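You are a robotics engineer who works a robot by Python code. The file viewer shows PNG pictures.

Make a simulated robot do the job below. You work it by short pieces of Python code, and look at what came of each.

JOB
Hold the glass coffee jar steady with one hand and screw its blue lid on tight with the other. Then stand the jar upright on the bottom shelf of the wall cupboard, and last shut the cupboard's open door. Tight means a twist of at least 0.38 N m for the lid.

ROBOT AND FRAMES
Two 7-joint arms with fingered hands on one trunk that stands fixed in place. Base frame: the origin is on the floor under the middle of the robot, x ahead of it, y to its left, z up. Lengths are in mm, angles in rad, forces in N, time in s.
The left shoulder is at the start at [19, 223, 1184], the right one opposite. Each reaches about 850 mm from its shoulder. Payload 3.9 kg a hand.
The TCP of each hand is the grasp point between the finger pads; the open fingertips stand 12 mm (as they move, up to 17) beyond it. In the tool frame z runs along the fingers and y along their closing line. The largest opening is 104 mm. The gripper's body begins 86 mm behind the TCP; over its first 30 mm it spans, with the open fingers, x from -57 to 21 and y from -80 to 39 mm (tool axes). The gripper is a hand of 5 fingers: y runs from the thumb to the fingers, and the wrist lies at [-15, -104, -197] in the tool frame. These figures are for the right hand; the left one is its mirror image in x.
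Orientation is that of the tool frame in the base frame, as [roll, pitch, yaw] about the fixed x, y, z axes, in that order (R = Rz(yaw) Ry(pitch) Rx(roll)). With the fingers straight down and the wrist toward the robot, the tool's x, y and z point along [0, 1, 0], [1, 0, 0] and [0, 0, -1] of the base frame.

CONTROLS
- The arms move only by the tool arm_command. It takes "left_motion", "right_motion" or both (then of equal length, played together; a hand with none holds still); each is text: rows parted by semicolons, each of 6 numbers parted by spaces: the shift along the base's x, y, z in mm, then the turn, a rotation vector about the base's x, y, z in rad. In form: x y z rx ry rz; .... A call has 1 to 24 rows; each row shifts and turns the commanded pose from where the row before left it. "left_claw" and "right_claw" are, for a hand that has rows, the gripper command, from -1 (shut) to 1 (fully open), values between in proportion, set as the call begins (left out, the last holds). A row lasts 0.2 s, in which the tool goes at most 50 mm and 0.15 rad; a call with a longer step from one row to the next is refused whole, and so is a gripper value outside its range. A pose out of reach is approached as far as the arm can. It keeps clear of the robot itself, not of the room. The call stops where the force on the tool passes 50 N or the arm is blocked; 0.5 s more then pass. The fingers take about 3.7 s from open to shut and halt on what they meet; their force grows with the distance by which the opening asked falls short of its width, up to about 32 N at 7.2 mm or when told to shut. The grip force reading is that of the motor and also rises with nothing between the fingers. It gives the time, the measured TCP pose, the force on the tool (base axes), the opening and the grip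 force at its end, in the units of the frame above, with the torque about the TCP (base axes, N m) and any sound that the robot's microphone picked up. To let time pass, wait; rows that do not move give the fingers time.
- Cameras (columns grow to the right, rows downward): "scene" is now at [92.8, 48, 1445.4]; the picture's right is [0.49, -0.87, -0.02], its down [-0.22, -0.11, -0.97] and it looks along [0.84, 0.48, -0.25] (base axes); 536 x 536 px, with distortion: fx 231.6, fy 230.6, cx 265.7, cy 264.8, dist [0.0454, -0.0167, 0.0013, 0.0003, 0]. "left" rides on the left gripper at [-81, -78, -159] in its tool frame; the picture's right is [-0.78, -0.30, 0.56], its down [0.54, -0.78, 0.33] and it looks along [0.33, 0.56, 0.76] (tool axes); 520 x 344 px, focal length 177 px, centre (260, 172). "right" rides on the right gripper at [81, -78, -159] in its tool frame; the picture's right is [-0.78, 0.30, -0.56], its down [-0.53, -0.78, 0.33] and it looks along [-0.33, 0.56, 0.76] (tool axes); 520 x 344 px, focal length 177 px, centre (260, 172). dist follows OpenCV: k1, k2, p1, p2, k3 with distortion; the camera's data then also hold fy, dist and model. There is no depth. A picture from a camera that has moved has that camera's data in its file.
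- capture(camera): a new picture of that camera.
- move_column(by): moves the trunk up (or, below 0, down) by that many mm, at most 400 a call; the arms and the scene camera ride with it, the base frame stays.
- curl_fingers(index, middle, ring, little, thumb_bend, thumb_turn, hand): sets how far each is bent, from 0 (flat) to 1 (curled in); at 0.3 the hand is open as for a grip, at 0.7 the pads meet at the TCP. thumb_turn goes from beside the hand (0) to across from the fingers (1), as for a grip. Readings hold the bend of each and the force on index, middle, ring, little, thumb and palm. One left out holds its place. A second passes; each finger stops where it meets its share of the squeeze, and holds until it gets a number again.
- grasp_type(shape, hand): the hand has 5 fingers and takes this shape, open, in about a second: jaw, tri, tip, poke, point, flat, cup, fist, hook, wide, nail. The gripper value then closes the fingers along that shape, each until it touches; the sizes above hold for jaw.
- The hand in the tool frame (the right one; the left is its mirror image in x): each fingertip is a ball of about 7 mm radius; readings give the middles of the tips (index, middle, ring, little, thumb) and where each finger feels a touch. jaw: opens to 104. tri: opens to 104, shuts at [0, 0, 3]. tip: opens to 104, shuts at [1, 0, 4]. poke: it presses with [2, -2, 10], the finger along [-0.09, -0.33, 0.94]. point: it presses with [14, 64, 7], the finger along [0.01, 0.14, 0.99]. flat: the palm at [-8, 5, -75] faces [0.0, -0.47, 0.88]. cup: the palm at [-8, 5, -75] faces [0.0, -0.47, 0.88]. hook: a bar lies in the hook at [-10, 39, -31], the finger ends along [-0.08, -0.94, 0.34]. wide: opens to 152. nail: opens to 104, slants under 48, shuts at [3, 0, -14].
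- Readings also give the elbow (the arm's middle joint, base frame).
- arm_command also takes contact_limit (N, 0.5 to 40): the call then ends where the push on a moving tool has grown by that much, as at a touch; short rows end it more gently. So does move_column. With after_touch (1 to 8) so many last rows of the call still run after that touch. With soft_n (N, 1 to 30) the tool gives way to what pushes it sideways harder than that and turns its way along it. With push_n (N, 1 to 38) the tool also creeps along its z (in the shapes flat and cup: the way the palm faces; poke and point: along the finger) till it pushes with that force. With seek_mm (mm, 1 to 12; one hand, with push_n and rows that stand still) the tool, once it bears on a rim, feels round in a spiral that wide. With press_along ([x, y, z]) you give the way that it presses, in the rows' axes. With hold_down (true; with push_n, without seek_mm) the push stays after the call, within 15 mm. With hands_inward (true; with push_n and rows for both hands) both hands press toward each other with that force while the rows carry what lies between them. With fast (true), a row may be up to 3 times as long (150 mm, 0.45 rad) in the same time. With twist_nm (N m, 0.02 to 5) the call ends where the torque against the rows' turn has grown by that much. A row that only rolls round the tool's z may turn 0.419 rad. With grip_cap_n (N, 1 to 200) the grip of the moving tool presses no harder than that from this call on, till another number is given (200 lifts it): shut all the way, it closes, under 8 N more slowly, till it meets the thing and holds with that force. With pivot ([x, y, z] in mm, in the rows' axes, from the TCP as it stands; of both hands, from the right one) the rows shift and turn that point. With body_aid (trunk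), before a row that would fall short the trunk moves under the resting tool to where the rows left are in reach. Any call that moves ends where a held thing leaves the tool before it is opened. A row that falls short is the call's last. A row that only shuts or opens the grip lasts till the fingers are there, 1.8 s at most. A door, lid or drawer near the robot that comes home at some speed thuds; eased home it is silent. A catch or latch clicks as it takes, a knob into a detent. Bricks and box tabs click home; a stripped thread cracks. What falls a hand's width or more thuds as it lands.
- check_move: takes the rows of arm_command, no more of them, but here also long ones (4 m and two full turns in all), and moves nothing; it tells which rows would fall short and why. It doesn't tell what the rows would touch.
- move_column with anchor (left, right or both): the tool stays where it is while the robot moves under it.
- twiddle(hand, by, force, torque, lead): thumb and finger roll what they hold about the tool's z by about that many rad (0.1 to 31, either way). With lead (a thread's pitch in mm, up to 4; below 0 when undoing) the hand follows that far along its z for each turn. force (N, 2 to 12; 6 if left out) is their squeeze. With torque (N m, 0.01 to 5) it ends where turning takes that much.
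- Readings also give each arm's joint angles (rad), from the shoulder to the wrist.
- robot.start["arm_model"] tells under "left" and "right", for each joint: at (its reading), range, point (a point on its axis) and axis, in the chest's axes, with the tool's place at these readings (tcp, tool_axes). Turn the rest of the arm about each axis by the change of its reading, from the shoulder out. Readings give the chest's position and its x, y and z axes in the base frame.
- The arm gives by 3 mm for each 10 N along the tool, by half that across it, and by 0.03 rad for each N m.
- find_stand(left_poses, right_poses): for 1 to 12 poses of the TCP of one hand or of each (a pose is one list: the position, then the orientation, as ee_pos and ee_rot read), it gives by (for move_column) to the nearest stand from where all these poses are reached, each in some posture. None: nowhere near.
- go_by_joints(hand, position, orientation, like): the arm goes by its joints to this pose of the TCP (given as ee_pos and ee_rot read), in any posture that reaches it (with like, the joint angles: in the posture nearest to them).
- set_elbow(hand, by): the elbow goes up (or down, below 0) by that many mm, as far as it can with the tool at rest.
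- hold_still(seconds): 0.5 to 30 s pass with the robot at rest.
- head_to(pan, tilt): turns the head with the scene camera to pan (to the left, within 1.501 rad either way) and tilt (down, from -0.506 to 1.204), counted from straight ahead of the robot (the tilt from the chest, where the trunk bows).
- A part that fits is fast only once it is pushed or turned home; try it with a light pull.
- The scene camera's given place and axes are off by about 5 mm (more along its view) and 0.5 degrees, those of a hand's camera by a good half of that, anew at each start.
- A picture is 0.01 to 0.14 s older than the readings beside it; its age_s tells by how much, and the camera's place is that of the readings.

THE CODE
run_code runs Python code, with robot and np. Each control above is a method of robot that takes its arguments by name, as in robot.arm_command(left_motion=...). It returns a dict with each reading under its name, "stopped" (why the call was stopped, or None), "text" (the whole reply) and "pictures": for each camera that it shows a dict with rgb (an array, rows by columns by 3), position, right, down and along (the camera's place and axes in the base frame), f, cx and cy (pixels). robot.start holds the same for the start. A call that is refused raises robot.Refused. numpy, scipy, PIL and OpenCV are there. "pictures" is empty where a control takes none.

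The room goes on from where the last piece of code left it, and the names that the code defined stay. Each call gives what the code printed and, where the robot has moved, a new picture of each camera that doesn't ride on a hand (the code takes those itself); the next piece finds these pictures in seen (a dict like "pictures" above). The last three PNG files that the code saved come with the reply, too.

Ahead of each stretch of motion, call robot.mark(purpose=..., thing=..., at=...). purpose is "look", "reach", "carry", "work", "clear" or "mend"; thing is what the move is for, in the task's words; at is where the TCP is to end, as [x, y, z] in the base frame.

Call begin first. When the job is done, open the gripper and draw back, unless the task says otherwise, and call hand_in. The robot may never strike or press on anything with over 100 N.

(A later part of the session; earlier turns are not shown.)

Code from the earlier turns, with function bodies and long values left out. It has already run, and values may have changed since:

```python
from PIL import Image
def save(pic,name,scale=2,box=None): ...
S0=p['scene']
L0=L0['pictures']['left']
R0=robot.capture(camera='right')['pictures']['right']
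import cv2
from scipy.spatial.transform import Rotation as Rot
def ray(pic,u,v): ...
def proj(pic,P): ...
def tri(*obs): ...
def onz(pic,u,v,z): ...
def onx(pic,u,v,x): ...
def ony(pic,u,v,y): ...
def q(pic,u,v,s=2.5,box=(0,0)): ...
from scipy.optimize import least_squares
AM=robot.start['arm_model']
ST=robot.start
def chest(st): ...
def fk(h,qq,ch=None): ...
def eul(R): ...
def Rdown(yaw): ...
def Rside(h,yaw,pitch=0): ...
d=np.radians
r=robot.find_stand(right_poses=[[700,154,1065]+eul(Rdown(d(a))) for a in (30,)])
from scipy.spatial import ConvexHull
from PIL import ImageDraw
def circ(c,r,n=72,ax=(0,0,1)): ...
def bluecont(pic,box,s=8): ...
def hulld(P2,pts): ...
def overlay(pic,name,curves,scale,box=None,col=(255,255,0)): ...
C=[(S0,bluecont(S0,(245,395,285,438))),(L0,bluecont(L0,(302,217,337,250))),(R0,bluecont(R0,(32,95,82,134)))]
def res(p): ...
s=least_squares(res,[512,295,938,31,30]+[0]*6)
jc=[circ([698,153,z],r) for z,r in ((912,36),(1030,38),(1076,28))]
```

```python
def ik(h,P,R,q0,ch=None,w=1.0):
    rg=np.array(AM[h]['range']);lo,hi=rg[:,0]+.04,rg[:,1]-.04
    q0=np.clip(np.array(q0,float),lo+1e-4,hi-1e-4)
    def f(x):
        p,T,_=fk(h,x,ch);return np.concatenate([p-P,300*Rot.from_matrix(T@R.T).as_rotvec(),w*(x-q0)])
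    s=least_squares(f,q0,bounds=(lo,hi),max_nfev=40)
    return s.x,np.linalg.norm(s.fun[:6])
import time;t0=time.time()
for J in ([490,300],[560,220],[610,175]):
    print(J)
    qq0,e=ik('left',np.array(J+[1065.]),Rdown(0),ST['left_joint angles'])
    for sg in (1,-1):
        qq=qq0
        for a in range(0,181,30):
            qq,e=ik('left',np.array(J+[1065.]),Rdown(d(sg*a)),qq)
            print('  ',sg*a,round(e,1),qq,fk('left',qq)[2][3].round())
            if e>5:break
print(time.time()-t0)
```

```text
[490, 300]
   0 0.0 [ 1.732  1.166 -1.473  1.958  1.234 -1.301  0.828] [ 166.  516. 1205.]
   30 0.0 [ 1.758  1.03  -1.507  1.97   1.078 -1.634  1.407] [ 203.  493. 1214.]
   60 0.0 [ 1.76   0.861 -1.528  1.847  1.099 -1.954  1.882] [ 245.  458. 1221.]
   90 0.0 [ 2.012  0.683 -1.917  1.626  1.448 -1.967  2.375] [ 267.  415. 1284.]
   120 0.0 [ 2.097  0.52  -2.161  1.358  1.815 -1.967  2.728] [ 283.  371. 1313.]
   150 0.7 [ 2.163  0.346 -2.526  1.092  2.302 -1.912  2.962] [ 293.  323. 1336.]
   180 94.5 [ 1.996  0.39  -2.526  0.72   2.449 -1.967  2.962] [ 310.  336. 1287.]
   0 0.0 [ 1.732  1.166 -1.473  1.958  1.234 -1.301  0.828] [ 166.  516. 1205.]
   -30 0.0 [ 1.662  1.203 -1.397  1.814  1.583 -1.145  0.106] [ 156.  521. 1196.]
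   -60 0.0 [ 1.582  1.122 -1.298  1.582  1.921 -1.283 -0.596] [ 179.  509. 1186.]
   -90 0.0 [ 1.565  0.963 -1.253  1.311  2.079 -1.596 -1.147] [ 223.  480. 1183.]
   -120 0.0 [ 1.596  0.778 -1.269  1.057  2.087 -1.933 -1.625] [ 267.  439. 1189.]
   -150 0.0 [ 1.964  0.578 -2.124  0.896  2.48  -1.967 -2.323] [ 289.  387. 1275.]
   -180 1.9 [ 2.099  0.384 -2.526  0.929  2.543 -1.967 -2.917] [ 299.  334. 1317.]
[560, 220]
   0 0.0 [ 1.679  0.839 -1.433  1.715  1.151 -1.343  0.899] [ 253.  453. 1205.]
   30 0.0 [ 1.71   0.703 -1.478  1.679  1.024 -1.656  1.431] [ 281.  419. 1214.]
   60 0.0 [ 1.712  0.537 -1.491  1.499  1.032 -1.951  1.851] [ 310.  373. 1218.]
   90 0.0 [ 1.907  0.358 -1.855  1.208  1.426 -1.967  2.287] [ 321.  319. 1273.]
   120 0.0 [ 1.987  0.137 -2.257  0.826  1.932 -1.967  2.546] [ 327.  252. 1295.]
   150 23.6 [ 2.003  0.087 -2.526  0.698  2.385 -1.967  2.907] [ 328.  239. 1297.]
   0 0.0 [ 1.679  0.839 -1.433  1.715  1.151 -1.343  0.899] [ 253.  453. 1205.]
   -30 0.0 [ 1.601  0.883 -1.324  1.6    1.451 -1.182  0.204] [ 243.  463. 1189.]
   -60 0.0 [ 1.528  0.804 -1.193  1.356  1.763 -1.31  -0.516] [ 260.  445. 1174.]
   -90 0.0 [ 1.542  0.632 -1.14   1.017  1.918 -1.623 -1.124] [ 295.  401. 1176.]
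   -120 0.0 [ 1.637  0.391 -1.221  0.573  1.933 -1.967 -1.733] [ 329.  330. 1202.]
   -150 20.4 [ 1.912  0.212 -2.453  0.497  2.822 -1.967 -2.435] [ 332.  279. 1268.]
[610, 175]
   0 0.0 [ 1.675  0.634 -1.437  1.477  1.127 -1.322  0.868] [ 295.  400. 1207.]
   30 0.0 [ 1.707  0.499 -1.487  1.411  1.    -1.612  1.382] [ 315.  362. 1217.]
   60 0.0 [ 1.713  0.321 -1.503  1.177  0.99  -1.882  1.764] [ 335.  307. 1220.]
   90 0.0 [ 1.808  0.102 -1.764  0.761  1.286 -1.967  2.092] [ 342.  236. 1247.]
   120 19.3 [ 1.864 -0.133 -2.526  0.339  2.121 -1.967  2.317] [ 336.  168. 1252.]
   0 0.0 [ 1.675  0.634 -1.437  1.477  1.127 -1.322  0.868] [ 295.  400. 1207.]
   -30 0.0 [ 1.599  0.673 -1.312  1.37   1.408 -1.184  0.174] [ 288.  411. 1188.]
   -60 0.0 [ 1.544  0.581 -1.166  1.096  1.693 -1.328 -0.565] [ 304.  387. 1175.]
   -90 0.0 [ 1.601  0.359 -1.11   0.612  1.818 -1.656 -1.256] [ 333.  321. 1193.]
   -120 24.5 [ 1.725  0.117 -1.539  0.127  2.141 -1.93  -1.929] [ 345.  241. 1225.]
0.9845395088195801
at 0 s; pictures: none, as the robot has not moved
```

```python
from scipy.spatial.transform import Slerp, RotationSpline
from scipy.interpolate import PchipInterpolator
CUR=dict(ST)
def pose(h,st=None):
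    st=st or CUR;return np.array(st[h+'_ee_pos'],float),Rot.from_euler('xyz',st[h+'_ee_rot']).as_matrix()
def path(keys,n,ease=.5):
    # keys: (t,P,R); smooth, shape-preserving
    t=np.array([k[0] for k in keys],float);t=(t-t[0])/(t[-1]-t[0])
    s=np.linspace(0,1,n+1);s=(1-ease)*s+ease*(3*s*s-2*s**3)
    P=PchipInterpolator(t,np.array([k[1] for k in keys],float))(s)
    Q=[Rot.from_matrix(k[2]).as_quat() for k in keys]
    for i in range(1,len(Q)):
        if Q[i]@Q[i-1]<0:Q[i]=-Q[i]
    if len(keys)==2: R=Slerp(t,Rot.from_quat(Q))(np.clip(s,0,1)).as_matrix()
    else: R=Rot.from_quat(PchipInterpolator(t,np.array(Q))(s)).as_matrix()
    return list(zip(P,R))
def rows(pa):
    return np.array([np.concatenate([b[0]-a[0],Rot.from_matrix(b[1]@a[1].T).as_rotvec()]) for a,b in zip(pa[:-1],pa[1:])])
def txt(rw): return '; '.join(' '.join('%.2f'%x for x in r[:3])+' '+' '.join('%.5f'%x for x in r[3:]) for r in np.asarray(rw,float))
def mx(rw): return np.linalg.norm(rw[:,:3],axis=1).max().round(1),np.linalg.norm(rw[:,3:],axis=1).max().round(3)
def spheres(h,qq,ch=None):
    P,T,pts=fk(h,qq,ch);m=-1 if h=='left' else 1;o=[]
    for f in (.5,.75,1):o.append(('upper',pts[1]+f*(pts[3]-pts[1]),60))
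    for f in (.2,.4,.6,.8):o.append(('fore',pts[3]+f*(pts[5]-pts[3]),48))
    o.append(('wrist',pts[5],58))
    for nm,p,r in (('wr2',(-15,-68,-155),45),('palm',(-17,-25,-105),42),('palm',(-17,15,-80),40),('kn',(5,42,-62),20),('kn',(-40,42,-68),20),('f',(6,62,-30),12),('f',(-43,60,-40),12),('tip',(6,59,3),8),('tip',(-28,60,0),8),('th',(0,-55,-40),15),('th',(0,-60,2),8),('cam',(85,-85,-168),28)):
        o.append((nm,P+T@(np.array(p)*[m,1,1]),r))
    return o
U=np.array([1,1,0])/2**.5;V=np.array([-1,1,0])/2**.5;Z=np.array([0,0,1.])
def boxd(p,o,ax,lo,hi):
    c=np.array([(p-o)@a for a in ax]);e=np.maximum(np.array(lo)-c,c-np.array(hi));return np.linalg.norm(np.maximum(e,0))+min(e.max(),0)
HINGE=np.array([689,418,0.]);DA=d(234.6)
def doorbox(a):
    e=np.array([np.cos(a),np.sin(a),0]);n=np.array([-e[1],e[0],0]);return (HINGE,(e,n,Z),(0,0,1449),(410,19,2200))
O=np.zeros(3)
BOX=dict(door=doorbox(DA),counter=(O,(U,V,Z),(483,-2000,0),(1100,2000,908)),sponge=(O,(U,V,Z),(594,-291,900),(672,-190,940)),scale=(O,(U,V,Z),(586,25,900),(807,197,930)),cup=(O,(U,V,Z),(783,-200,1440),(1100,1000,2200)))
def sim(h,pa,q0=None,ch=None,verbose=False,skip=()):
    qq=np.array(q0 if q0 is not None else CUR[h+'_joint angles']);ch=ch or chest(CUR);best={};Q=[];em=0
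    for i,(P,R) in enumerate(pa):
        qq,e=ik(h,P,R,qq,ch);Q.append(qq);em=max(em,e);sp=spheres(h,qq,ch);line={}
        for k,b in BOX.items():
            if k in skip: continue
            m=min((round(boxd(p,*b)-r),nm,i) for nm,p,r in sp);line[k]=m[:2]
            if k not in best or m<best[k]:best[k]=m
        if verbose:print(i,P.round(),round(e,1),qq.round(2),min(line.items(),key=lambda x:x[1]))
    print(h,'ikerr',round(em,1),best);return Q
def upd(r,show=True):
    CUR.update({k:v for k,v in r.items() if k not in('pictures','text')})
    if show:print(r['text'])
    return r
LID=np.array([513,298,930.]);JAR=np.array([700,153,995.])
Pl,Rl=pose('left');Pr,Rr=pose('right')
pl=path([(0,Pl,Rl),(.3,[470,290,1215],Rdown(d(22))),(.65,[500,298,1085],Rdown(d(70))),(1,LID+[0,0,75],Rdown(d(115)))],21,.4)
Rg=Rside('right',d(58))
pr=path([(0,Pr,Rr),(1,JAR-85*Rg[:,2]+[0,0,5],Rg)],21,.6)
print(mx(rows(pl)),mx(rows(pr)))
Ql=sim('left',pl,verbose=True);Qr=sim('right',pr,verbose=True)
def armgap(Ql,Qr): return min((round(np.linalg.norm(a[1]-b[1])-a[2]-b[2]),a[0],b[0],i) for i,(x,y) in enumerate(zip(Ql,Qr)) for a in spheres('left',x,chest(CUR)) for b in spheres('right',y,chest(CUR)))
print(armgap(Ql,Qr))
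print(robot.check_move(left_motion=txt(rows(pl)),right_motion=txt(rows(pr)))['text'])
W=np.array([465,330,995.]);Rw=Rside('right',d(75))
print(robot.check_move(right_motion=txt(rows([pr[0],pr[-1],(JAR+15*Rg[:,2],Rg),(JAR+15*Rg[:,2]+[0,0,45],Rg),(W+15*Rw[:,2]+[0,0,45],Rw),(W+15*Rw[:,2],Rw)])))['text'])
```

```text
(np.float64(28.6), np.float64(0.152)) (np.float64(32.9), np.float64(0.102))
0 [ 479.  223. 1386.] 0.0 [ 2.26  0.6  -1.24  1.25  1.47 -1.9   0.64] ('door', (2, 'kn'))
1 [ 476.  233. 1365.] 0.0 [ 2.23  0.66 -1.24  1.35  1.47 -1.89  0.69] ('door', (17, 'kn'))
2 [ 474.  244. 1342.] 0.0 [ 2.19  0.72 -1.25  1.44  1.46 -1.88  0.75] ('door', (38, 'palm'))
3 [ 473.  256. 1317.] 0.0 [ 2.15  0.79 -1.26  1.54  1.45 -1.86  0.81] ('door', (57, 'palm'))
4 [ 471.  267. 1291.] 0.0 [ 2.12  0.84 -1.27  1.62  1.42 -1.85  0.88] ('door', (62, 'cam'))
5 [ 470.  278. 1265.] 0.0 [ 2.08  0.9  -1.29  1.7   1.39 -1.83  0.95] ('door', (63, 'cam'))
6 [ 470.  286. 1238.] 0.0 [ 2.04  0.93 -1.32  1.77  1.36 -1.83  1.04] ('door', (67, 'cam'))
7 [ 470.  290. 1213.] 0.0 [ 2.01  0.96 -1.34  1.83  1.32 -1.83  1.14] ('door', (75, 'cam'))
8 [ 472.  292. 1189.] 0.0 [ 1.97  0.96 -1.38  1.86  1.27 -1.85  1.27] ('door', (85, 'cam'))
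9 [ 476.  294. 1166.] 0.0 [ 1.94  0.94 -1.41  1.88  1.22 -1.88  1.41] ('door', (97, 'cam'))
10 [ 482.  296. 1144.] 0.0 [ 1.9   0.91 -1.45  1.86  1.18 -1.92  1.56] ('door', (112, 'cam'))
11 [ 489.  297. 1123.] 0.0 [ 1.87  0.86 -1.48  1.83  1.16 -1.97  1.71] ('door', (112, 'wrist'))
12 [ 495.  298. 1104.] 0.0 [ 1.9   0.82 -1.59  1.78  1.19 -1.97  1.87] ('door', (115, 'wrist'))
13 [ 500.  298. 1087.] 0.0 [ 1.91  0.78 -1.68  1.73  1.23 -1.97  2.01] ('door', (122, 'wrist'))
14 [ 502.  298. 1072.] 0.0 [ 1.92  0.74 -1.75  1.68  1.27 -1.97  2.13] ('door', (131, 'wrist'))
15 [ 505.  298. 1058.] 0.0 [ 1.92  0.7  -1.8   1.62  1.32 -1.97  2.24] ('sponge', (129, 'tip'))
16 [ 507.  298. 1045.] 0.0 [ 1.91  0.66 -1.85  1.57  1.37 -1.97  2.34] ('sponge', (116, 'th'))
17 [ 509.  298. 1034.] 0.0 [ 1.9   0.63 -1.88  1.51  1.41 -1.97  2.43] ('sponge', (103, 'th'))
18 [ 511.  298. 1025.] 0.0 [ 1.89  0.6  -1.91  1.45  1.46 -1.97  2.5 ] ('sponge', (92, 'th'))
19 [ 512.  298. 1017.] 0.0 [ 1.88  0.58 -1.94  1.4   1.51 -1.97  2.57] ('sponge', (82, 'th'))
20 [ 513.  298. 1010.] 0.0 [ 1.88  0.55 -1.96  1.35  1.55 -1.97  2.63] ('sponge', (74, 'th'))
21 [ 513.  298. 1005.] 0.0 [ 1.87  0.54 -1.97  1.31  1.58 -1.97  2.67] ('sponge', (67, 'th'))
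left ikerr 0.0 {'door': (2, 'kn', 0), 'counter': (86, 'tip', 21), 'sponge': (67, 'th', 21), 'scale': (127, 'tip', 21), 'cup': (197, 'f', 2)}
0 [ 360. -137. 1386.] 0.0 [ 2.56  0.61 -1.46  1.6  -1.29  1.84 -2.09] ('door', (195, 'cam'))
1 [ 367. -132. 1377.] 0.0 [ 2.54  0.62 -1.46  1.63 -1.3   1.8  -2.05] ('door', (191, 'cam'))
2 [ 376. -125. 1365.] 0.0 [ 2.52  0.64 -1.47  1.67 -1.32  1.75 -2.  ] ('door', (185, 'cam'))
3 [ 386. -117. 1351.] 0.0 [ 2.48  0.66 -1.47  1.72 -1.35  1.68 -1.93] ('door', (178, 'cam'))
4 [ 399. -108. 1334.] 0.0 [ 2.44  0.68 -1.48  1.77 -1.39  1.6  -1.86] ('door', (171, 'cam'))
5 [ 413.  -97. 1316.] 0.0 [ 2.39  0.7  -1.49  1.83 -1.44  1.52 -1.77] ('door', (163, 'cam'))
6 [ 429.  -86. 1296.] 0.0 [ 2.34  0.72 -1.51  1.89 -1.51  1.42 -1.67] ('door', (155, 'cam'))
7 [ 445.  -74. 1274.] 0.0 [ 2.28  0.74 -1.53  1.94 -1.6   1.33 -1.56] ('door', (148, 'cam'))
8 [ 462.  -61. 1252.] 0.0 [ 2.21  0.75 -1.55  1.98 -1.72  1.23 -1.44] ('door', (142, 'cam'))
9 [ 480.  -48. 1228.] 0.0 [ 2.13  0.75 -1.57  2.02 -1.86  1.14 -1.3 ] ('door', (140, 'cam'))
10 [ 498.  -35. 1205.] 0.0 [ 2.03  0.74 -1.59  2.04 -2.03  1.07 -1.15] ('door', (142, 'cam'))
11 [ 517.  -21. 1181.] 0.0 [ 1.93  0.72 -1.6   2.04 -2.22  1.01 -1.  ] ('door', (151, 'cam'))
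12 [ 535.   -8. 1157.] 0.0 [ 1.81  0.69 -1.59  2.02 -2.42  0.97 -0.85] ('door', (165, 'cam'))
13 [ 552.    5. 1134.] 0.0 [ 1.68  0.65 -1.58  1.98 -2.62  0.94 -0.72] ('door', (184, 'cam'))
14 [ 570.   18. 1111.] 0.0 [ 1.56  0.61 -1.55  1.93 -2.8   0.91 -0.6 ] ('counter', (184, 'tip'))
15 [ 586.   30. 1090.] 17.5 [ 1.06  0.46 -0.99  1.83 -2.82  0.94 -1.07] ('counter', (160, 'tip'))
16 [ 602.   41. 1070.] 30.2 [ 0.59 -0.07 -0.29  1.73 -2.82  0.88 -1.93] ('counter', (130, 'tip'))
17 [ 616.   52. 1051.] 24.3 [ 0.48 -0.36 -0.06  1.64 -2.82  0.76 -2.29] ('counter', (101, 'f'))
18 [ 628.   61. 1035.] 18.2 [ 0.48 -0.36 -0.08  1.55 -2.82  0.62 -2.25] ('counter', (78, 'f'))
19 [ 639.   69. 1021.] 13.0 [ 0.48 -0.36 -0.1   1.46 -2.82  0.49 -2.2 ] ('counter', (59, 'f'))
20 [ 648.   76. 1009.] 9.1 [ 0.49 -0.36 -0.12  1.38 -2.82  0.38 -2.16] ('counter', (46, 'f'))
21 [ 655.   81. 1000.] 6.3 [ 0.5  -0.36 -0.13  1.31 -2.82  0.3  -2.13] ('counter', (34, 'kn'))
right ikerr 30.2 {'door': (140, 'cam', 9), 'counter': (34, 'kn', 21), 'sponge': (112, 'th', 21), 'scale': (381, 'th', 21), 'cup': (515, 'tip', 12)}
(132, 'th', 'th', 21)
right hand would fall short: row 15, 16, 17, 18, 19, 20, 21 (row 15: joint 5 at its end (1 is at the shoulder); short by 16.0 mm and 0.052 rad; another posture of the arm reaches the last pose; with body_aid the robot looks for a place from which the rows are in reach)
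left fingertips at the last pose, as now bent (base frame): [[493.0, 353.0, 1003.0], [477.0, 347.0, 1002.0], [461.0, 341.0, 1006.0], [449.0, 332.0, 1025.0], [537.0, 245.0, 1004.0]]
right fingertips at the last pose, as now bent (base frame): [[704.0, 53.0, 1007.0], [705.0, 54.0, 990.0], [703.0, 50.0, 973.0], [691.0, 35.0, 958.0], [604.0, 114.0, 1001.0]]
right hand would fall short: row 1, 2, 3, 4, 5 (row 1: joint 5 at its end (1 is at the shoulder); short by 141.0 mm and 0.436 rad; another posture of the arm reaches the last pose; with body_aid the robot looks for a place from which the rows are in reach)
right fingertips at the last pose, as now bent (base frame): [[524.0, 333.0, 1002.0], [525.0, 334.0, 985.0], [524.0, 330.0, 968.0], [517.0, 312.0, 953.0], [411.0, 362.0, 996.0]]
at 0 s; pictures: scene
```

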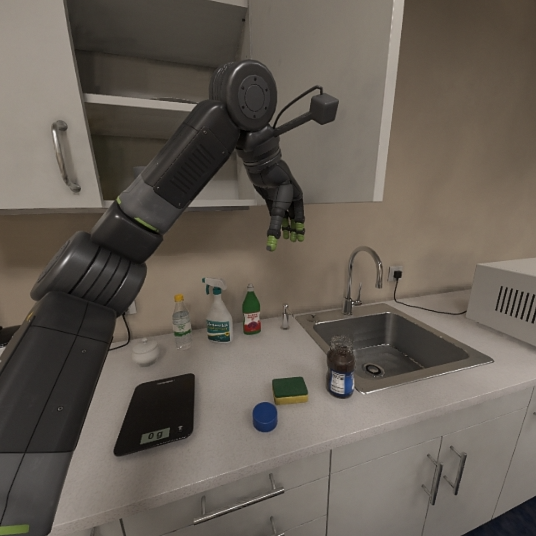

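```python
for yaw in (45,58,70,85):
  for nm,P in (('pre',JAR-85*Rside('right',d(yaw))[:,2]),('grasp',JAR+15*Rside('right',d(yaw))[:,2]),('work',W+15*Rside('right',d(yaw))[:,2])):
    for q0 in ([1,.3,-1,1.,-2.5,.5,-.5],[1,.3,-1,1.,0,-.5,-2.8],[1,.3,-1,1.,-1,-.5,-2.],[1,.3,-1,1.,2.5,.5,.5]):
        qq,e=ik('right',P,Rside('right',d(yaw)),q0)
        print(yaw,nm,round(e,1),qq.round(2),fk('right',qq)[2][3].round())
```

```text
45 pre 61.5 [ 0.44 -0.36 -0.15  1.27 -2.82  0.07 -2.16] [ 158. -105.  911.]
45 pre 0.0 [ 1.13  0.13 -1.57  1.33 -0.52 -1.1  -2.96] [ 312. -248. 1037.]
45 pre 0.0 [ 1.13  0.13 -1.57  1.33 -0.52 -1.1  -2.96] [ 312. -248. 1037.]
45 pre 0.0 [ 0.93  0.1  -1.26  1.33  2.46  0.98 -0.03] [ 280. -238.  984.]
45 grasp 27.6 [ 1.62 -0.36 -2.53  0.82 -2.82  0.91  0.75] [ 322.  -97. 1173.]
45 grasp 0.0 [ 1.15 -0.25 -1.44  0.64 -0.66 -0.79 -2.85] [ 302. -123. 1051.]
45 grasp 0.0 [ 1.07 -0.27 -1.21  0.64 -0.85 -0.73 -2.94] [ 291. -118. 1033.]
45 grasp 0.0 [ 1.08 -0.27 -1.23  0.64  2.31  0.74  0.21] [ 293. -119. 1035.]
45 work 111.7 [ 1.69 -0.36 -2.02  1.46 -2.82  1.43  0.43] [ 320.  -91. 1200.]
45 work 55.3 [ 1.09 -0.36 -1.76  1.21 -0.48 -1.41 -2.96] [ 279.  -89. 1034.]
45 work 55.3 [ 1.09 -0.36 -1.76  1.21 -0.48 -1.41 -2.96] [ 279.  -89. 1034.]
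45 work 50.6 [ 0.92 -0.36 -1.57  1.21  2.46  1.34 -0.01] [252. -89. 995.]
58 pre 5.0 [ 0.5  -0.36 -0.13  1.3  -2.82  0.29 -2.13] [ 175. -105.  920.]
58 pre 0.0 [ 1.08  0.24 -1.42  1.31 -0.64 -0.7  -2.96] [ 300. -283. 1024.]
58 pre 0.0 [ 1.12  0.25 -1.49  1.31 -0.62 -0.73 -2.9 ] [ 306. -285. 1036.]
58 pre 0.0 [ 1.01  0.23 -1.31  1.31  2.49  0.66  0.09] [ 290. -279. 1007.]
58 grasp 7.2 [ 0.88 -0.36 -0.43  0.65 -1.64 -0.18 -2.96] [ 260. -100.  998.]
58 grasp 0.0 [ 1.14 -0.14 -1.39  0.73 -0.81 -0.53 -2.77] [ 310. -160. 1045.]
58 grasp 0.0 [ 1.12 -0.14 -1.34  0.73 -0.83 -0.52 -2.8 ] [ 308. -159. 1040.]
58 grasp 0.0 [ 1.1  -0.15 -1.27  0.73  2.27  0.49  0.3 ] [ 304. -157. 1034.]
58 work 19.3 [ 1.1  -0.36 -1.75  1.18 -0.5  -1.22 -2.96] [ 280.  -89. 1037.]
58 work 19.3 [ 1.1  -0.36 -1.75  1.18 -0.5  -1.22 -2.96] [ 280.  -89. 1037.]
58 work 19.3 [ 1.1  -0.36 -1.75  1.18 -0.5  -1.22 -2.96] [ 280.  -89. 1037.]
58 work 15.7 [ 0.94 -0.36 -1.57  1.17  2.48  1.15  0.02] [ 257.  -89. 1001.]
70 pre 0.0 [ 0.77  0.09 -0.71  1.17 -2.82  0.15 -1.38] [ 252. -240.  953.]
70 pre 0.0 [ 0.99  0.25 -1.17  1.17 -0.8  -0.25 -2.96] [ 288. -286. 1005.]
70 pre 0.0 [ 1.16  0.29 -1.49  1.17 -0.91 -0.39 -2.57] [ 310. -297. 1049.]
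70 pre 0.0 [ 1.03  0.26 -1.25  1.17  2.29  0.28  0.3 ] [ 293. -290. 1016.]
70 grasp 0.0 [ 0.95 -0.22 -0.66  0.67 -2.82 -0.02 -1.5 ] [ 282. -140. 1005.]
70 grasp 0.1 [ 1.2  -0.09 -1.49  0.67 -1.19 -0.32 -2.27] [ 319. -175. 1059.]
70 grasp 0.0 [ 1.16 -0.09 -1.36  0.67 -1.27 -0.27 -2.32] [ 314. -173. 1048.]
70 grasp 0.0 [ 1.15 -0.1  -1.34  0.67  1.86  0.27  0.81] [ 313. -173. 1047.]
70 work 90.4 [ 0.39 -0.36 -0.71  1.25 -2.82  0.1  -1.92] [139. -96. 906.]
70 work 0.0 [ 1.1  -0.32 -1.71  1.18 -0.55 -1.   -2.96] [ 286. -103. 1034.]
70 work 0.0 [ 1.1  -0.32 -1.71  1.18 -0.55 -1.   -2.96] [ 286. -103. 1034.]
70 work 0.0 [ 0.88 -0.31 -1.46  1.18  2.41  0.87 -0.04] [ 251. -104.  985.]
85 pre 0.0 [ 1.17  0.19 -1.36  0.79 -2.82 -0.33 -0.73] [ 317. -267. 1052.]
85 pre 5.5 [ 0.86 -0.07 -0.29  0.84 -1.56  0.58 -2.96] [ 274. -194.  979.]
85 pre 5.5 [ 0.86 -0.07 -0.28  0.84 -1.56  0.58 -2.96] [ 274. -194.  979.]
85 pre 0.0 [ 1.    0.11 -0.86  0.79  2.43 -0.37 -0.14] [ 297. -244. 1010.]
85 grasp 0.1 [ 1.23 -0.22 -1.4   0.24 -2.82 -0.46 -0.7 ] [ 315. -134. 1073.]
85 grasp 21.6 [ 0.96 -0.23 -0.39  0.66 -1.57  0.4  -2.96] [ 285. -141. 1010.]
85 grasp 0.2 [ 1.32 -0.23 -2.11  0.25 -1.97 -0.52 -0.85] [ 319. -133. 1086.]
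85 grasp 0.1 [ 1.16 -0.25 -0.73  0.24  2.6  -0.47 -0.51] [ 310. -129. 1064.]
85 work 29.5 [ 0.51 -0.36 -0.79  1.21 -2.82  0.21 -1.77] [171. -94. 924.]
85 work 0.0 [ 1.06 -0.2  -1.6   1.21 -0.67 -0.62 -2.96] [ 291. -138. 1021.]
85 work 0.0 [ 1.11 -0.21 -1.66  1.21 -0.66 -0.65 -2.89] [ 298. -137. 1034.]
85 work 0.0 [ 0.99 -0.21 -1.5   1.21  2.45  0.57  0.07] [ 280. -137. 1003.]
at 0 s; pictures: none, as the robot has not moved
```

```python
W=np.array([478,318,995.]);Rw=Rside('right',d(85));Rg=Rside('right',d(63))
PRE=JAR-95*Rg[:,2]+[0,0,15]
print(robot.find_stand(right_poses=[list(W+15*Rw[:,2])+eul(Rw),list(JAR+15*Rg[:,2])+eul(Rg)])['text'])
def jpath(h,q0,q1,n,ease=.6):
    s=np.linspace(0,1,n+1);s=(1-ease)*s+ease*(3*s*s-2*s**3)
    Q=[np.array(q0)+x*(np.array(q1)-q0) for x in s];return [fk(h,x,chest(CUR))[:2] for x in Q],Q
for q0 in ([1.2,.3,-1.5,1.2,-.8,-.6,-2.6],[1.05,.25,-1.3,1.2,2.3,.6,.2]):
    q1,e=ik('right',PRE,Rg,q0);print(q1,e)
    pr,Q=jpath('right',np.array(CUR['right_joint angles']),q1,20)
    print(mx(rows(pr)));print(np.array([p[0] for p in pr[::2]]).round())
    sim('right',pr)
    ex=[(JAR+15*Rg[:,2],Rg),(JAR+15*Rg[:,2]+[0,0,45],Rg),(W+15*Rw[:,2]+[0,0,45],Rw),(W+15*Rw[:,2],Rw)]
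    print(robot.check_move(right_motion=txt(rows(pr+ex)))['text'])
print('left side grasp')
for yaw in (-60,-40,-20,0):
    for q0 in ([1,.6,-1,2.,.7,.5,2.],[1,.6,-1,2.,.7,.5,-2],[1,.6,-1,2.,1,.5,0],[1,.6,-1,2.,-2,-.5,0],[1,.6,-1,2.,1,-.5,0]):
        qq,e=ik('left',W+15*Rside('left',d(yaw))[:,2],Rside('left',d(yaw)),q0)
        print(yaw,round(e,1),qq.round(2),fk('left',qq)[2][3].round())
print('shelf')
SH=870*U+30*V+[0,0,1560]
for yaw in (-15,0,20):
    for q0 in ([2,.6,-1,1.,.7,.5,2.],[2,.6,-1,1.,.7,.5,-2],[2,.6,-1,1.,1,.5,0],[2,.6,-1,1.,-2,-.5,0],[2,.6,-1,1.,1,-.5,0]):
        qq,e=ik('left',SH+15*Rside('left',d(yaw))[:,2],Rside('left',d(yaw)),q0,(chest(ST)[0]+[0,0,90],chest(ST)[1]))
        print(yaw,round(e,1),qq.round(2))
```

```text
solution.py:74: UserWarning: Gimbal lock detected. Setting third angle to zero since it is not possible to uniquely determine all angles.
by: -200.0
[ 1.227  0.319 -1.601  1.34  -0.624 -0.643 -2.768] 0.0037361081662325847
(np.float64(35.5), np.float64(0.143))
[[ 359. -136. 1386.]
 [ 381. -103. 1366.]
 [ 408.  -54. 1338.]
 [ 436.    3. 1307.]
 [ 466.   58. 1280.]
 [ 503.  100. 1253.]
 [ 548.  122. 1220.]
 [ 594.  122. 1172.]
 [ 630.  108. 1113.]
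 [ 650.   86. 1054.]
 [ 657.   68. 1010.]]
right ikerr 0.0 {'door': (80, 'cam', 9), 'counter': (46, 'kn', 20), 'sponge': (130, 'th', 20), 'scale': (390, 'th', 17), 'cup': (343, 'tip', 11)}
every row is in reach
right fingertips at the last pose, as now bent (base frame): [[537.0, 331.0, 1001.0], [538.0, 332.0, 984.0], [537.0, 328.0, 967.0], [534.0, 310.0, 952.0], [420.0, 340.0, 995.0]]
[ 1.077  0.306 -1.362  1.34   2.519  0.553  0.151] 0.0033441289652931293
(np.float64(76.9), np.float64(0.439))
[[ 359. -136. 1386.]
 [ 342.  -93. 1355.]
 [ 304.  -36. 1336.]
 [ 268.   15. 1360.]
 [ 280.   42. 1421.]
 [ 370.   45. 1464.]
 [ 501.   37. 1432.]
 [ 610.   35. 1326.]
 [ 662.   44. 1193.]
 [ 668.   57. 1081.]
 [ 657.   68. 1010.]]
right ikerr 0.0 {'door': (17, 'tip', 12), 'counter': (46, 'kn', 20), 'sponge': (130, 'th', 20), 'scale': (394, 'th', 20), 'cup': (389, 'tip', 14)}
every row is in reach
right fingertips at the last pose, as now bent (base frame): [[537.0, 331.0, 1001.0], [538.0, 332.0, 984.0], [537.0, 328.0, 967.0], [534.0, 309.0, 952.0], [420.0, 340.0, 995.0]]
left side grasp
-60 0.0 [ 0.62  1.42 -1.18  1.9   1.51  0.52  1.31] [  63.  543. 1132.]
-60 0.0 [ 0.73  1.43 -1.31  1.9  -1.61 -0.54 -1.83] [  66.  544. 1136.]
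-60 0.0 [ 0.66  1.42 -1.23  1.9   1.52  0.53  1.31] [  65.  544. 1134.]
-60 0.2 [ 0.43  1.4  -0.97  1.9  -1.65 -0.49 -1.82] [  58.  543. 1124.]
-60 0.0 [ 0.57  1.42 -1.13  1.9   1.51  0.51  1.31] [  62.  543. 1130.]
-40 0.0 [ 0.26  1.31 -0.82  2.09  2.22  0.77  0.51] [  55.  535. 1092.]
-40 0.0 [ 0.57  1.36 -1.18  2.1  -0.93 -0.84 -2.56] [  71.  539. 1114.]
-40 0.0 [ 0.57  1.36 -1.17  2.09  2.21  0.84  0.58] [  71.  539. 1113.]
-40 0.0 [-0.18  0.5   0.16  2.09 -2.82  0.33 -1.35] [-20. 382. 900.]
-40 0.1 [ 0.04  1.23 -0.54  2.09  2.24  0.68  0.41] [  38.  528. 1066.]
-20 0.1 [ 0.16  1.02 -0.65  2.17  2.4   1.13  0.05] [  58.  496. 1007.]
-20 0.0 [ 0.61  1.18 -1.21  2.17 -0.69 -1.31 -2.87] [ 103.  518. 1069.]
-20 0.0 [ 0.18  1.04 -0.68  2.17  2.4   1.15  0.07] [  61.  499. 1012.]
-20 0.0 [ 0.02 -0.31  0.44  2.17 -2.82  0.52 -2.13] [ 33. 130. 870.]
-20 0.0 [-0.06  0.75 -0.29  2.17  2.4   0.91 -0.23] [ 17. 442. 941.]
0 0.0 [ 0.16  0.63 -0.53  2.12  2.24  1.4  -0.27] [ 71. 407. 917.]
0 0.0 [-0.03  0.   -0.03  2.12  2.1   0.81 -0.7 ] [ 19. 222. 856.]
0 0.0 [ 0.13  0.59 -0.49  2.12  2.22  1.36 -0.3 ] [ 64. 396. 909.]
0 68.6 [ 0.03 -0.36  0.48  2.04 -2.82  0.2  -2.2 ] [ 36. 115. 874.]
0 0.0 [-0.01  0.18 -0.15  2.12  2.11  0.98 -0.57] [ 25. 279. 861.]
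shelf
-15 0.0 [ 2.02  1.08 -1.17  0.91  1.03 -0.73  1.7 ]
-15 0.0 [ 2.35  1.09 -1.79  0.91 -1.87  0.58 -1.33]
-15 0.1 [ 1.87  1.03 -0.84  0.91  0.9  -0.81  1.62]
-15 0.0 [ 2.16  1.1  -1.44  0.91 -2.01  0.66 -1.39]
-15 0.0 [ 1.76  0.96 -0.56  0.91  0.77 -0.88  1.53]
0 0.0 [ 1.99  1.05 -1.18  1.03  0.56 -0.89  2.13]
0 0.0 [ 2.25  1.07 -1.65  1.03 -2.45  0.81 -0.86]
0 0.0 [ 1.72  0.93 -0.6   1.03  0.34 -0.98  1.9 ]
0 0.0 [ 2.19  1.07 -1.54  1.03 -2.48  0.83 -0.89]
0 0.0 [ 1.63  0.8  -0.27  1.03  0.18 -1.02  1.73]
20 0.0 [ 1.96  0.9  -1.18  0.98  0.14 -1.17  2.39]
20 76.4 [ 2.49  0.84 -2.53  1.1   0.43 -1.02 -2.96]
20 0.1 [ 1.63  0.53 -0.03  0.98  2.61  1.08 -1.28]
20 0.0 [ 2.19  0.93 -1.64  0.98 -2.79  1.13 -0.59]
20 0.1 [ 1.63  0.59 -0.14  0.98 -0.45 -1.1   1.92]
at 0 s; pictures: scene
```

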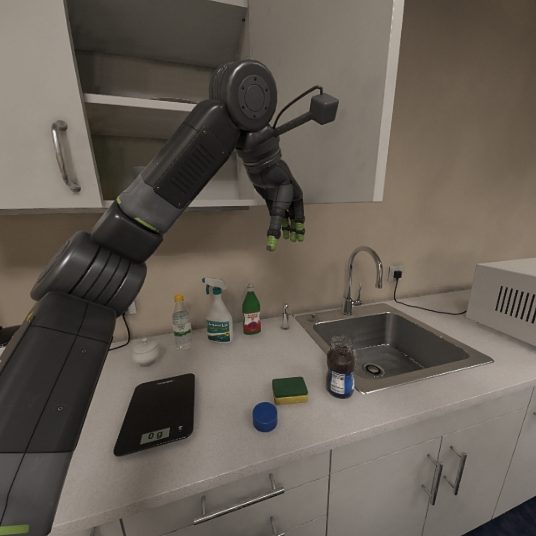

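```python
import warnings;warnings.filterwarnings('ignore')
q1,e=ik('right',PRE,Rg,[1.2,.3,-1.5,1.2,-.8,-.6,-2.6])
pr,Q=jpath('right',np.array(CUR['right_joint angles']),q1,22);pr[0]=pose('right')
pl=path([(0,Pl,Rl),(.28,[462,295,1215],Rdown(d(24))),(.64,[495,303,1085],Rdown(d(68))),(1,LID+[0,0,70],Rdown(d(112)))],22,.4)
print(mx(rows(pl)),mx(rows(pr)))
Ql=sim('left',pl);Qr=sim('right',pr);print(armgap(Ql,Qr))
print(robot.check_move(left_motion=txt(rows(pl)),right_motion=txt(rows(pr)))['text'])
ex=[(LID+[0,0,-5],Rdown(d(112))),(np.array([478,318,1160.]),Rdown(d(130)))]+[(np.array([478,318,1070.]),Rdown(d(a))) for a in range(130,-141,-30)]
print(robot.check_move(left_motion=txt(rows(pl[::3]+ex)))['text'])
```

```text
(np.float64(29.6), np.float64(0.124)) (np.float64(32.3), np.float64(0.13))
left ikerr 0.0 {'door': (2, 'kn', 0), 'counter': (81, 'tip', 22), 'sponge': (65, 'th', 22), 'scale': (124, 'tip', 22), 'cup': (198, 'f', 2)}
right ikerr 0.0 {'door': (80, 'cam', 10), 'counter': (46, 'kn', 22), 'sponge': (130, 'th', 22), 'scale': (390, 'th', 19), 'cup': (342, 'tip', 13)}
(44, 'cam', 'tip', 12)
every row is in reach
left fingertips at the last pose, as now bent (base frame): [[496.0, 354.0, 998.0], [480.0, 349.0, 997.0], [464.0, 343.0, 1001.0], [451.0, 335.0, 1020.0], [534.0, 243.0, 999.0]]
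right fingertips at the last pose, as now bent (base frame): [[709.0, 45.0, 1017.0], [710.0, 46.0, 1000.0], [708.0, 42.0, 983.0], [698.0, 26.0, 968.0], [604.0, 98.0, 1011.0]]
every row is in reach
left fingertips at the last pose, as now bent (base frame): [[429.0, 285.0, 1068.0], [439.0, 272.0, 1067.0], [449.0, 258.0, 1071.0], [461.0, 248.0, 1091.0], [522.0, 356.0, 1069.0]]
at 0 s; pictures: scene
```

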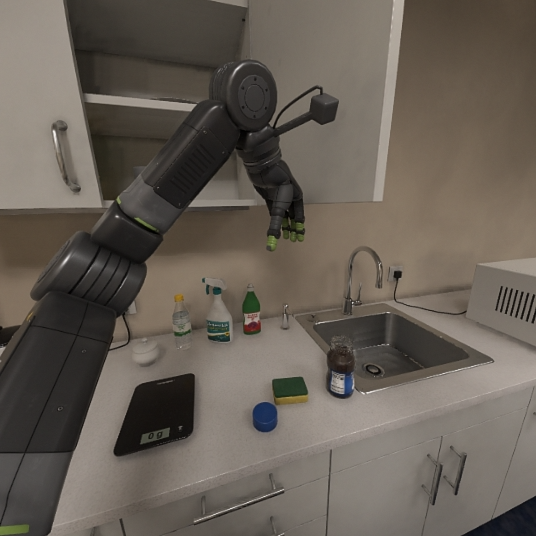

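```python
pr=[(P+np.array([0,-35,0])*np.sin(np.pi*i/22)**2,R) for i,(P,R) in enumerate(pr)]
Qr=sim('right',pr);print(armgap(Ql,Qr))
c=robot.check_move(right_motion=txt(rows(pr+[(JAR+15*Rg[:,2],Rg),(W+15*Rw[:,2],Rw)])))['text'];print(c)
def pics(tag,sc=2.5):
    out={}
    for k in('scene','left','right'):
        out[k]=robot.capture(camera=k)['pictures'][k];save(out[k],f'{tag}_{k}.png',sc if k!='scene' else 2.5)
    return out['scene'],out['left'],out['right']
if c.startswith('every row'):
    robot.mark(purpose='reach',thing='blue lid (left hand) and glass coffee jar (right hand)',at=[513,298,925])
    r=upd(robot.arm_command(left_motion=txt(rows(pl)),right_motion=txt(rows(pr)),left_claw=0.7,right_claw=1))
    S1,L1,R1=pics('p1');ST1=dict(CUR)
```

```text
right ikerr 0.0 {'door': (110, 'kn', 7), 'counter': (46, 'kn', 22), 'sponge': (130, 'th', 22), 'scale': (393, 'th', 20), 'cup': (368, 'tip', 13)}
(67, 'cam', 'tip', 12)
every row is in reach
right fingertips at the last pose, as now bent (base frame): [[536.0, 332.0, 1002.0], [537.0, 333.0, 985.0], [537.0, 329.0, 968.0], [533.0, 310.0, 953.0], [419.0, 341.0, 996.0]]
time: 5.7
left_ee_pos: [513.1, 297.5, 1003.0]
left_ee_rot: [-3.139, -0.004, -2.762]
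left_contact_force: [0.7, 0.4, 0.4]
left_moment: [0.02, 0.01, -0.02]
left_width: 89.5
left_gripper_force: 0.2
left_shape: jaw
left_bend: [0.36, 0.36, 0.36, 0.36, 0.35, 0.98]
left_finger forces: [0.0, 0.0, 0.1, 0.0, 0.0, 0.0]
left_fingertips: [[-6.4, 50.9, 4.4], [10.5, 50.9, 4.5], [26.6, 52.4, -0.5], [43.0, 51.6, -17.0], [-0.6, -52.3, 2.7]]
left_joint angles: [1.911, 0.536, -2.035, 1.353, 1.606, -1.916, 2.648]
left_elbow: [298.1, 377.0, 1265.8]
right_ee_pos: [656.6, 67.8, 1011.3]
right_ee_rot: [0.512, -1.57, -2.553]
right_contact_force: [-0.4, -0.2, -0.4]
right_moment: [0.04, 0.02, 0.02]
right_width: 103.7
right_gripper_force: 0.1
right_shape: jaw
right_bend: [0.3, 0.3, 0.3, 0.3, 0.3, 0.97]
right_finger forces: [0.0, 0.1, 0.0, 0.1, 0.1, 0.0]
right_fingertips: [[5.9, 57.7, 3.3], [-10.6, 58.9, 3.8], [-28.0, 58.6, 0.2], [-43.3, 57.5, -18.3], [-0.1, -59.0, 2.1]]
right_joint angles: [1.468, 0.276, -1.986, 1.36, -0.565, -0.792, -2.454]
right_elbow: [336.0, -295.1, 1132.4]
left joints allow a turn about the tool's z of: [5.236, -0.698]
right joints allow a turn about the tool's z of: [1.222, -1.396]
trunk travel left (down, up): [-299.0, 92.0]
chest position: [-17.8, 0.6, 1184.6]
chest axes: [[0.9994, 0.0, -0.0342], [0.0, 1.0, -0.0008], [0.0342, 0.0008, 0.9994]]
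head pan, tilt: [0.515, 0.218]
at 6 s; pictures: scene, p1_scene.png, p1_left.png, p1_right.png
```

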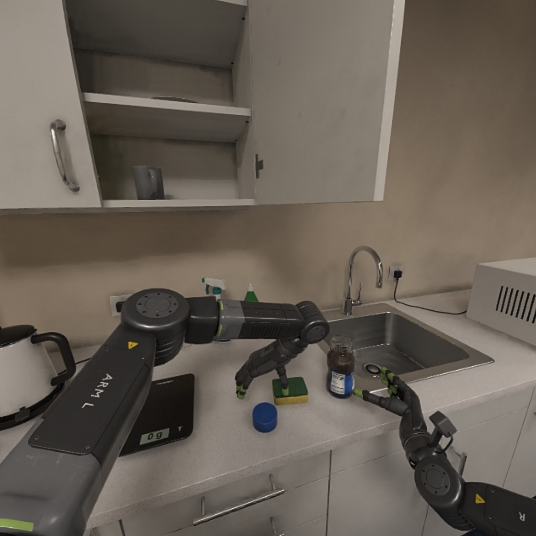

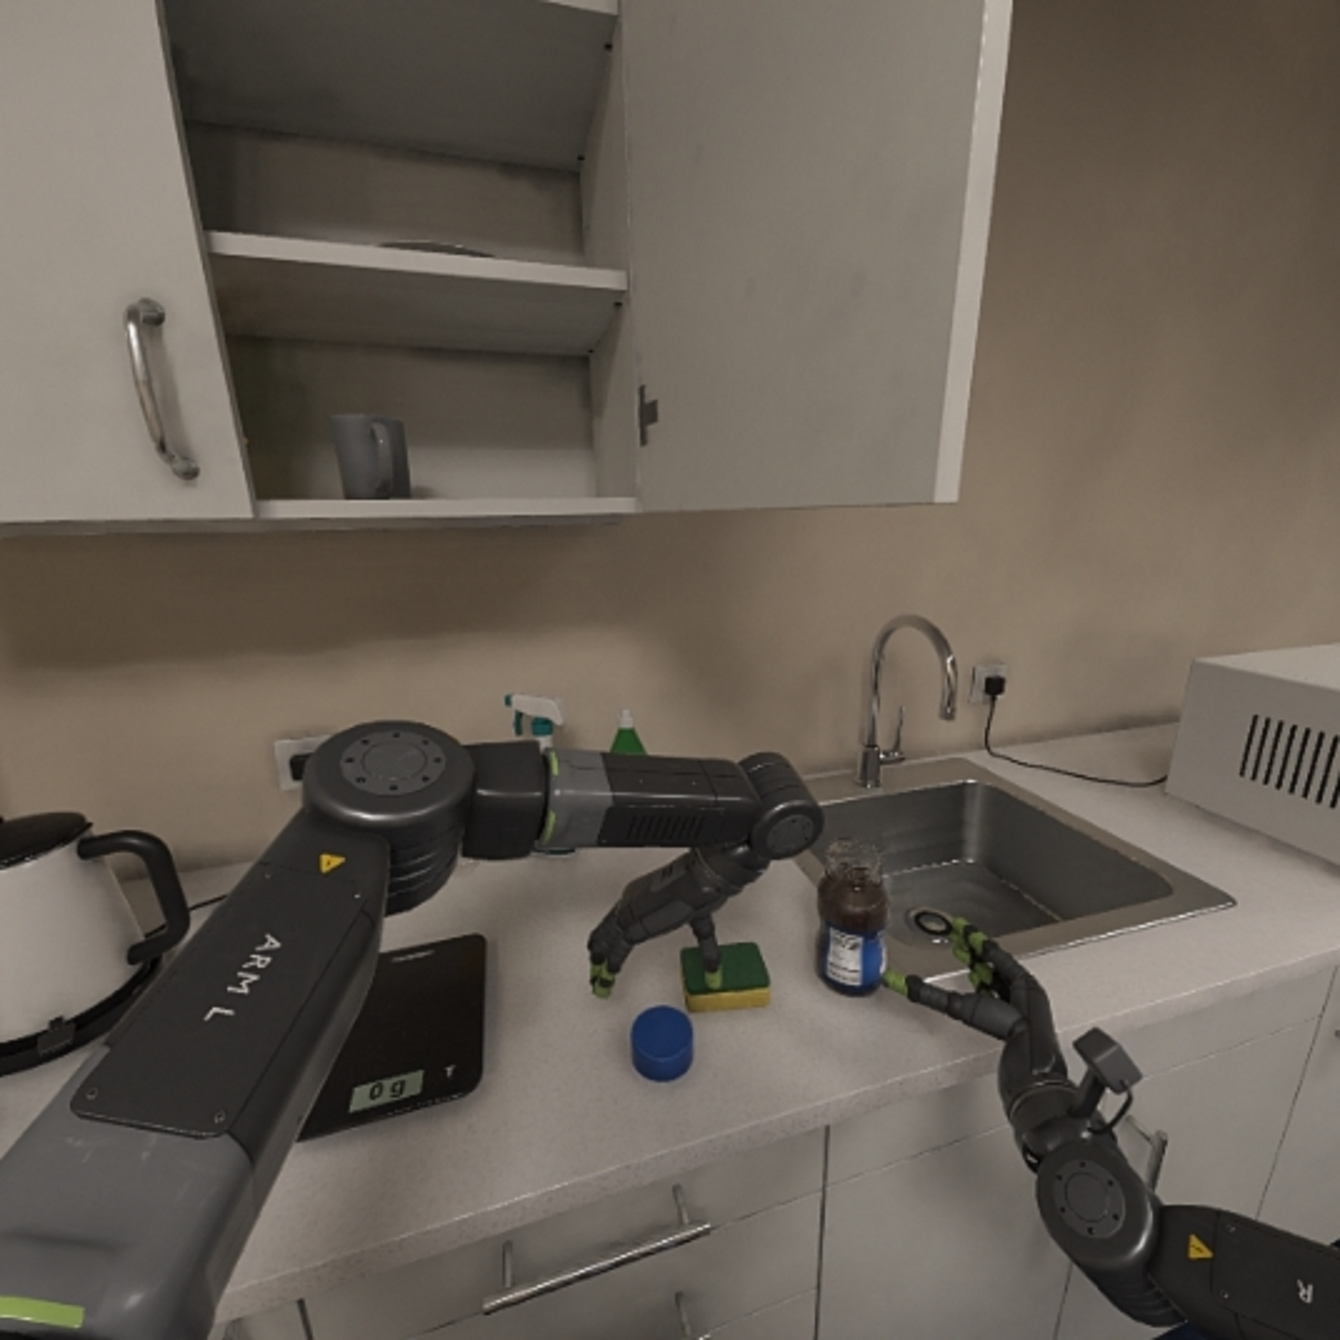

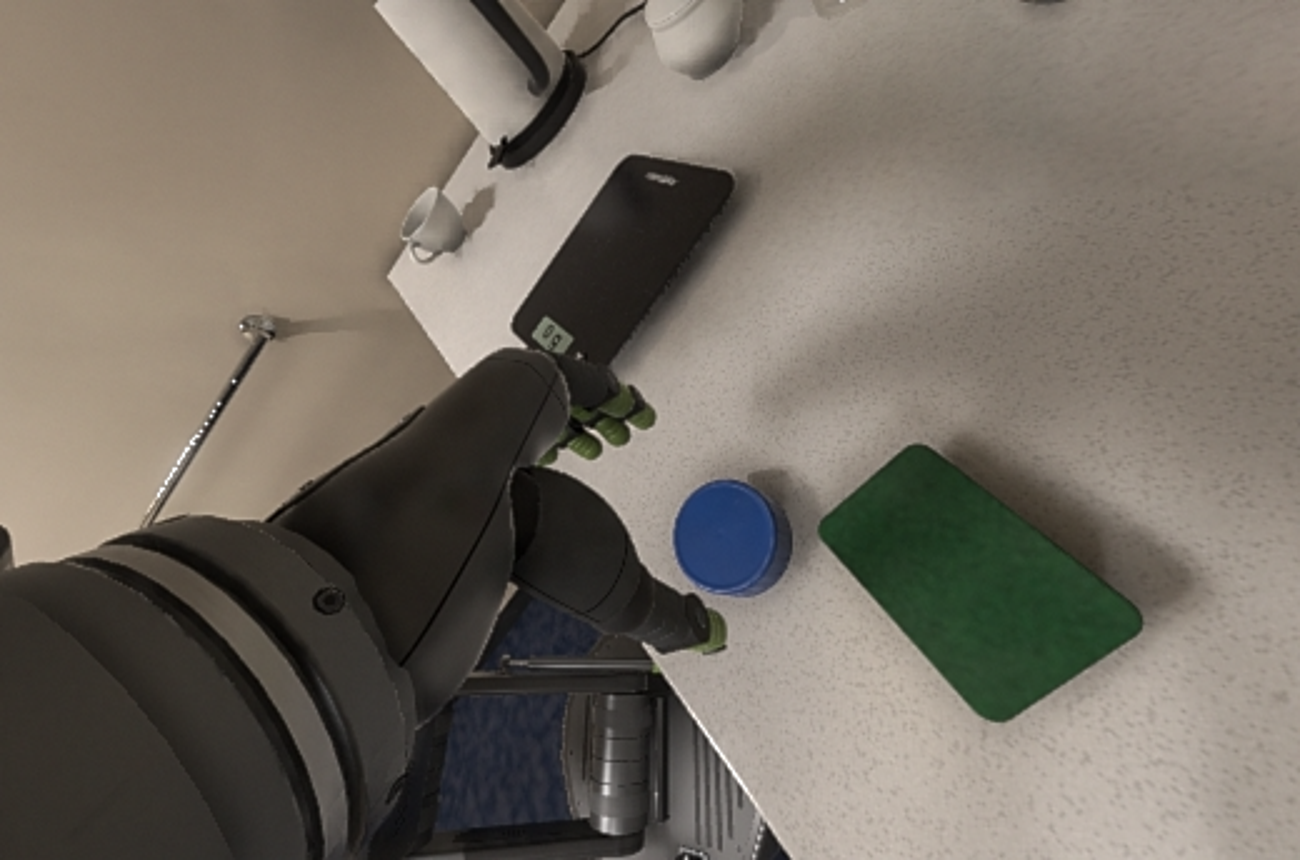

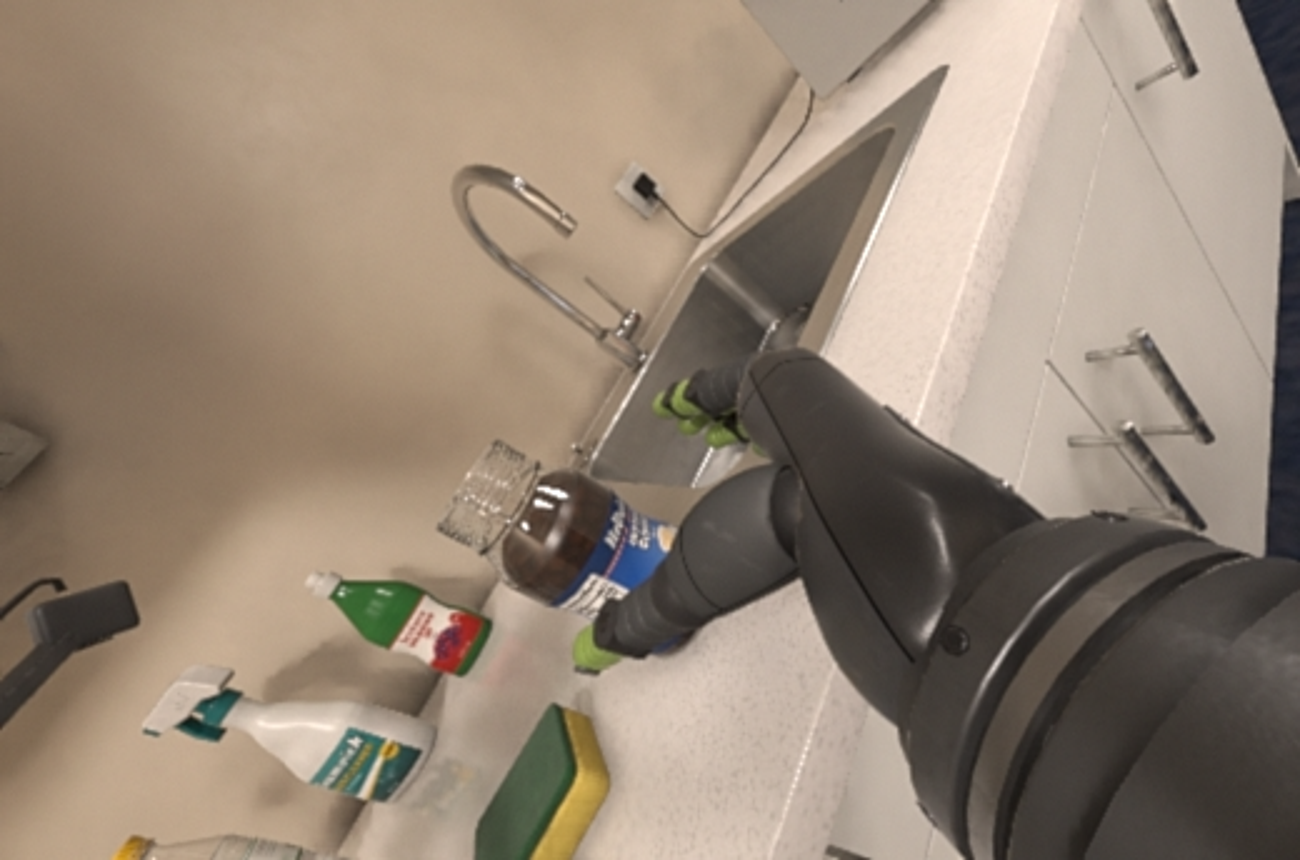

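```python
def virt(pic,target,f=900,w=600,h=900,level=True):
    o=np.array(pic['position']);a=np.array(target,float)-o;dz=a[2]
    if level:a[2]=0
    D=np.linalg.norm(a);a/=D;rt=np.cross(a,Z);rt/=np.linalg.norm(rt);dn=np.cross(a,rt)
    cy=h/2+(dz/D*f if level else 0);cx=w/2
    uu,vv=np.meshgrid(np.arange(w),np.arange(h))
    P=o+100*(a+((uu-cx)/f)[...,None]*rt+((vv-cy)/f)[...,None]*dn)
    m=proj(pic,P.reshape(-1,3)).reshape(h,w,2).astype(np.float32)
    return dict(rgb=cv2.remap(np.asarray(pic['rgb']).astype('uint8'),m[...,0],m[...,1],cv2.INTER_CUBIC),position=o,right=rt,down=dn,along=a,f=f,cx=cx,cy=cy)
def bluecont2(pic,box,s=6):
    im=np.asarray(pic['rgb']).astype(np.float32)[box[1]:box[3],box[0]:box[2]]
    g=cv2.resize(im[...,0]-.6*im[...,2],None,fx=s,fy=s,interpolation=cv2.INTER_CUBIC)
    lo,hi=np.percentile(g,30),np.percentile(g,70)
    m=(g<(lo+hi)/2).astype(np.uint8)
    c=max(cv2.findContours(m,cv2.RETR_EXTERNAL,cv2.CHAIN_APPROX_NONE)[0],key=len)[:,0,:]
    return (c[::6]+.5)/s-.5+box[:2]
cL1=bluecont2(L1,(264,186,322,244))
def adj(pic,e):
    A=np.stack([pic['right'],pic['down'],pic['along']],1);B=A@Rot.from_rotvec(e[3:]/1000).as_matrix()
    o=dict(pic);o.update(position=pic['position']+A@e[:3],right=B[:,0],down=B[:,1],along=B[:,2]);return o
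CC=[(S0,C[0][1],0),(L0,C[1][1],1),(R0,C[2][1],2),(L1,cL1,1)]
SIG=np.array([4,4,6,8,8,8]+[2,2,3,4,4,4]*2,float)
def res(p):
    out=[];E=p[5:].reshape(3,6)
    for pic,c,k in CC:
        P=np.vstack([circ([p[0],p[1],p[2]],p[3]),circ([p[0],p[1],p[2]-p[4]],p[3])])
        out.append(hulld(proj(adj(pic,E[k]),P),c)/np.sqrt(len(c))/.15)
    out.append(p[5:]/SIG)
    return np.concatenate(out)
s=least_squares(res,[512,295,930,31,26]+[0]*18);print(s.x,np.sqrt(np.diag(np.linalg.inv(s.jac.T@s.jac)))[:5])
p=s.x;overlay(adj(L1,p[11:17]),'a.png',[circ(p[:3],p[3]),circ(p[:3]-Z*p[4],p[3])],12,(258,180,328,250))
vR=virt(R1,JAR,1000);save(vR,'b.png',1);print(vR['position'],vR['cy'],np.linalg.norm((JAR-vR['position'])[:2]))
vS=virt(S1,JAR,2400);save(vS,'c.png',1);print(vS['position'],vS['cy'])
```

```text
[510.896 296.737 932.067  30.879  26.069   0.399   1.405   0.208  -3.401   0.926  -0.538   0.232   0.926  -2.818  -2.277   0.394   0.529  -0.192   0.382
  -0.191  -0.642  -0.563  -0.934] [0.903 0.781 3.311 0.372 1.458]
[ 514.6  -38.1 1089.7] 94.32754610712868 266.2562111951569
[  95.    48.8 1445.4] -1310.7859204062765
at 6 s; pictures: a.png, b.png, c.png
```

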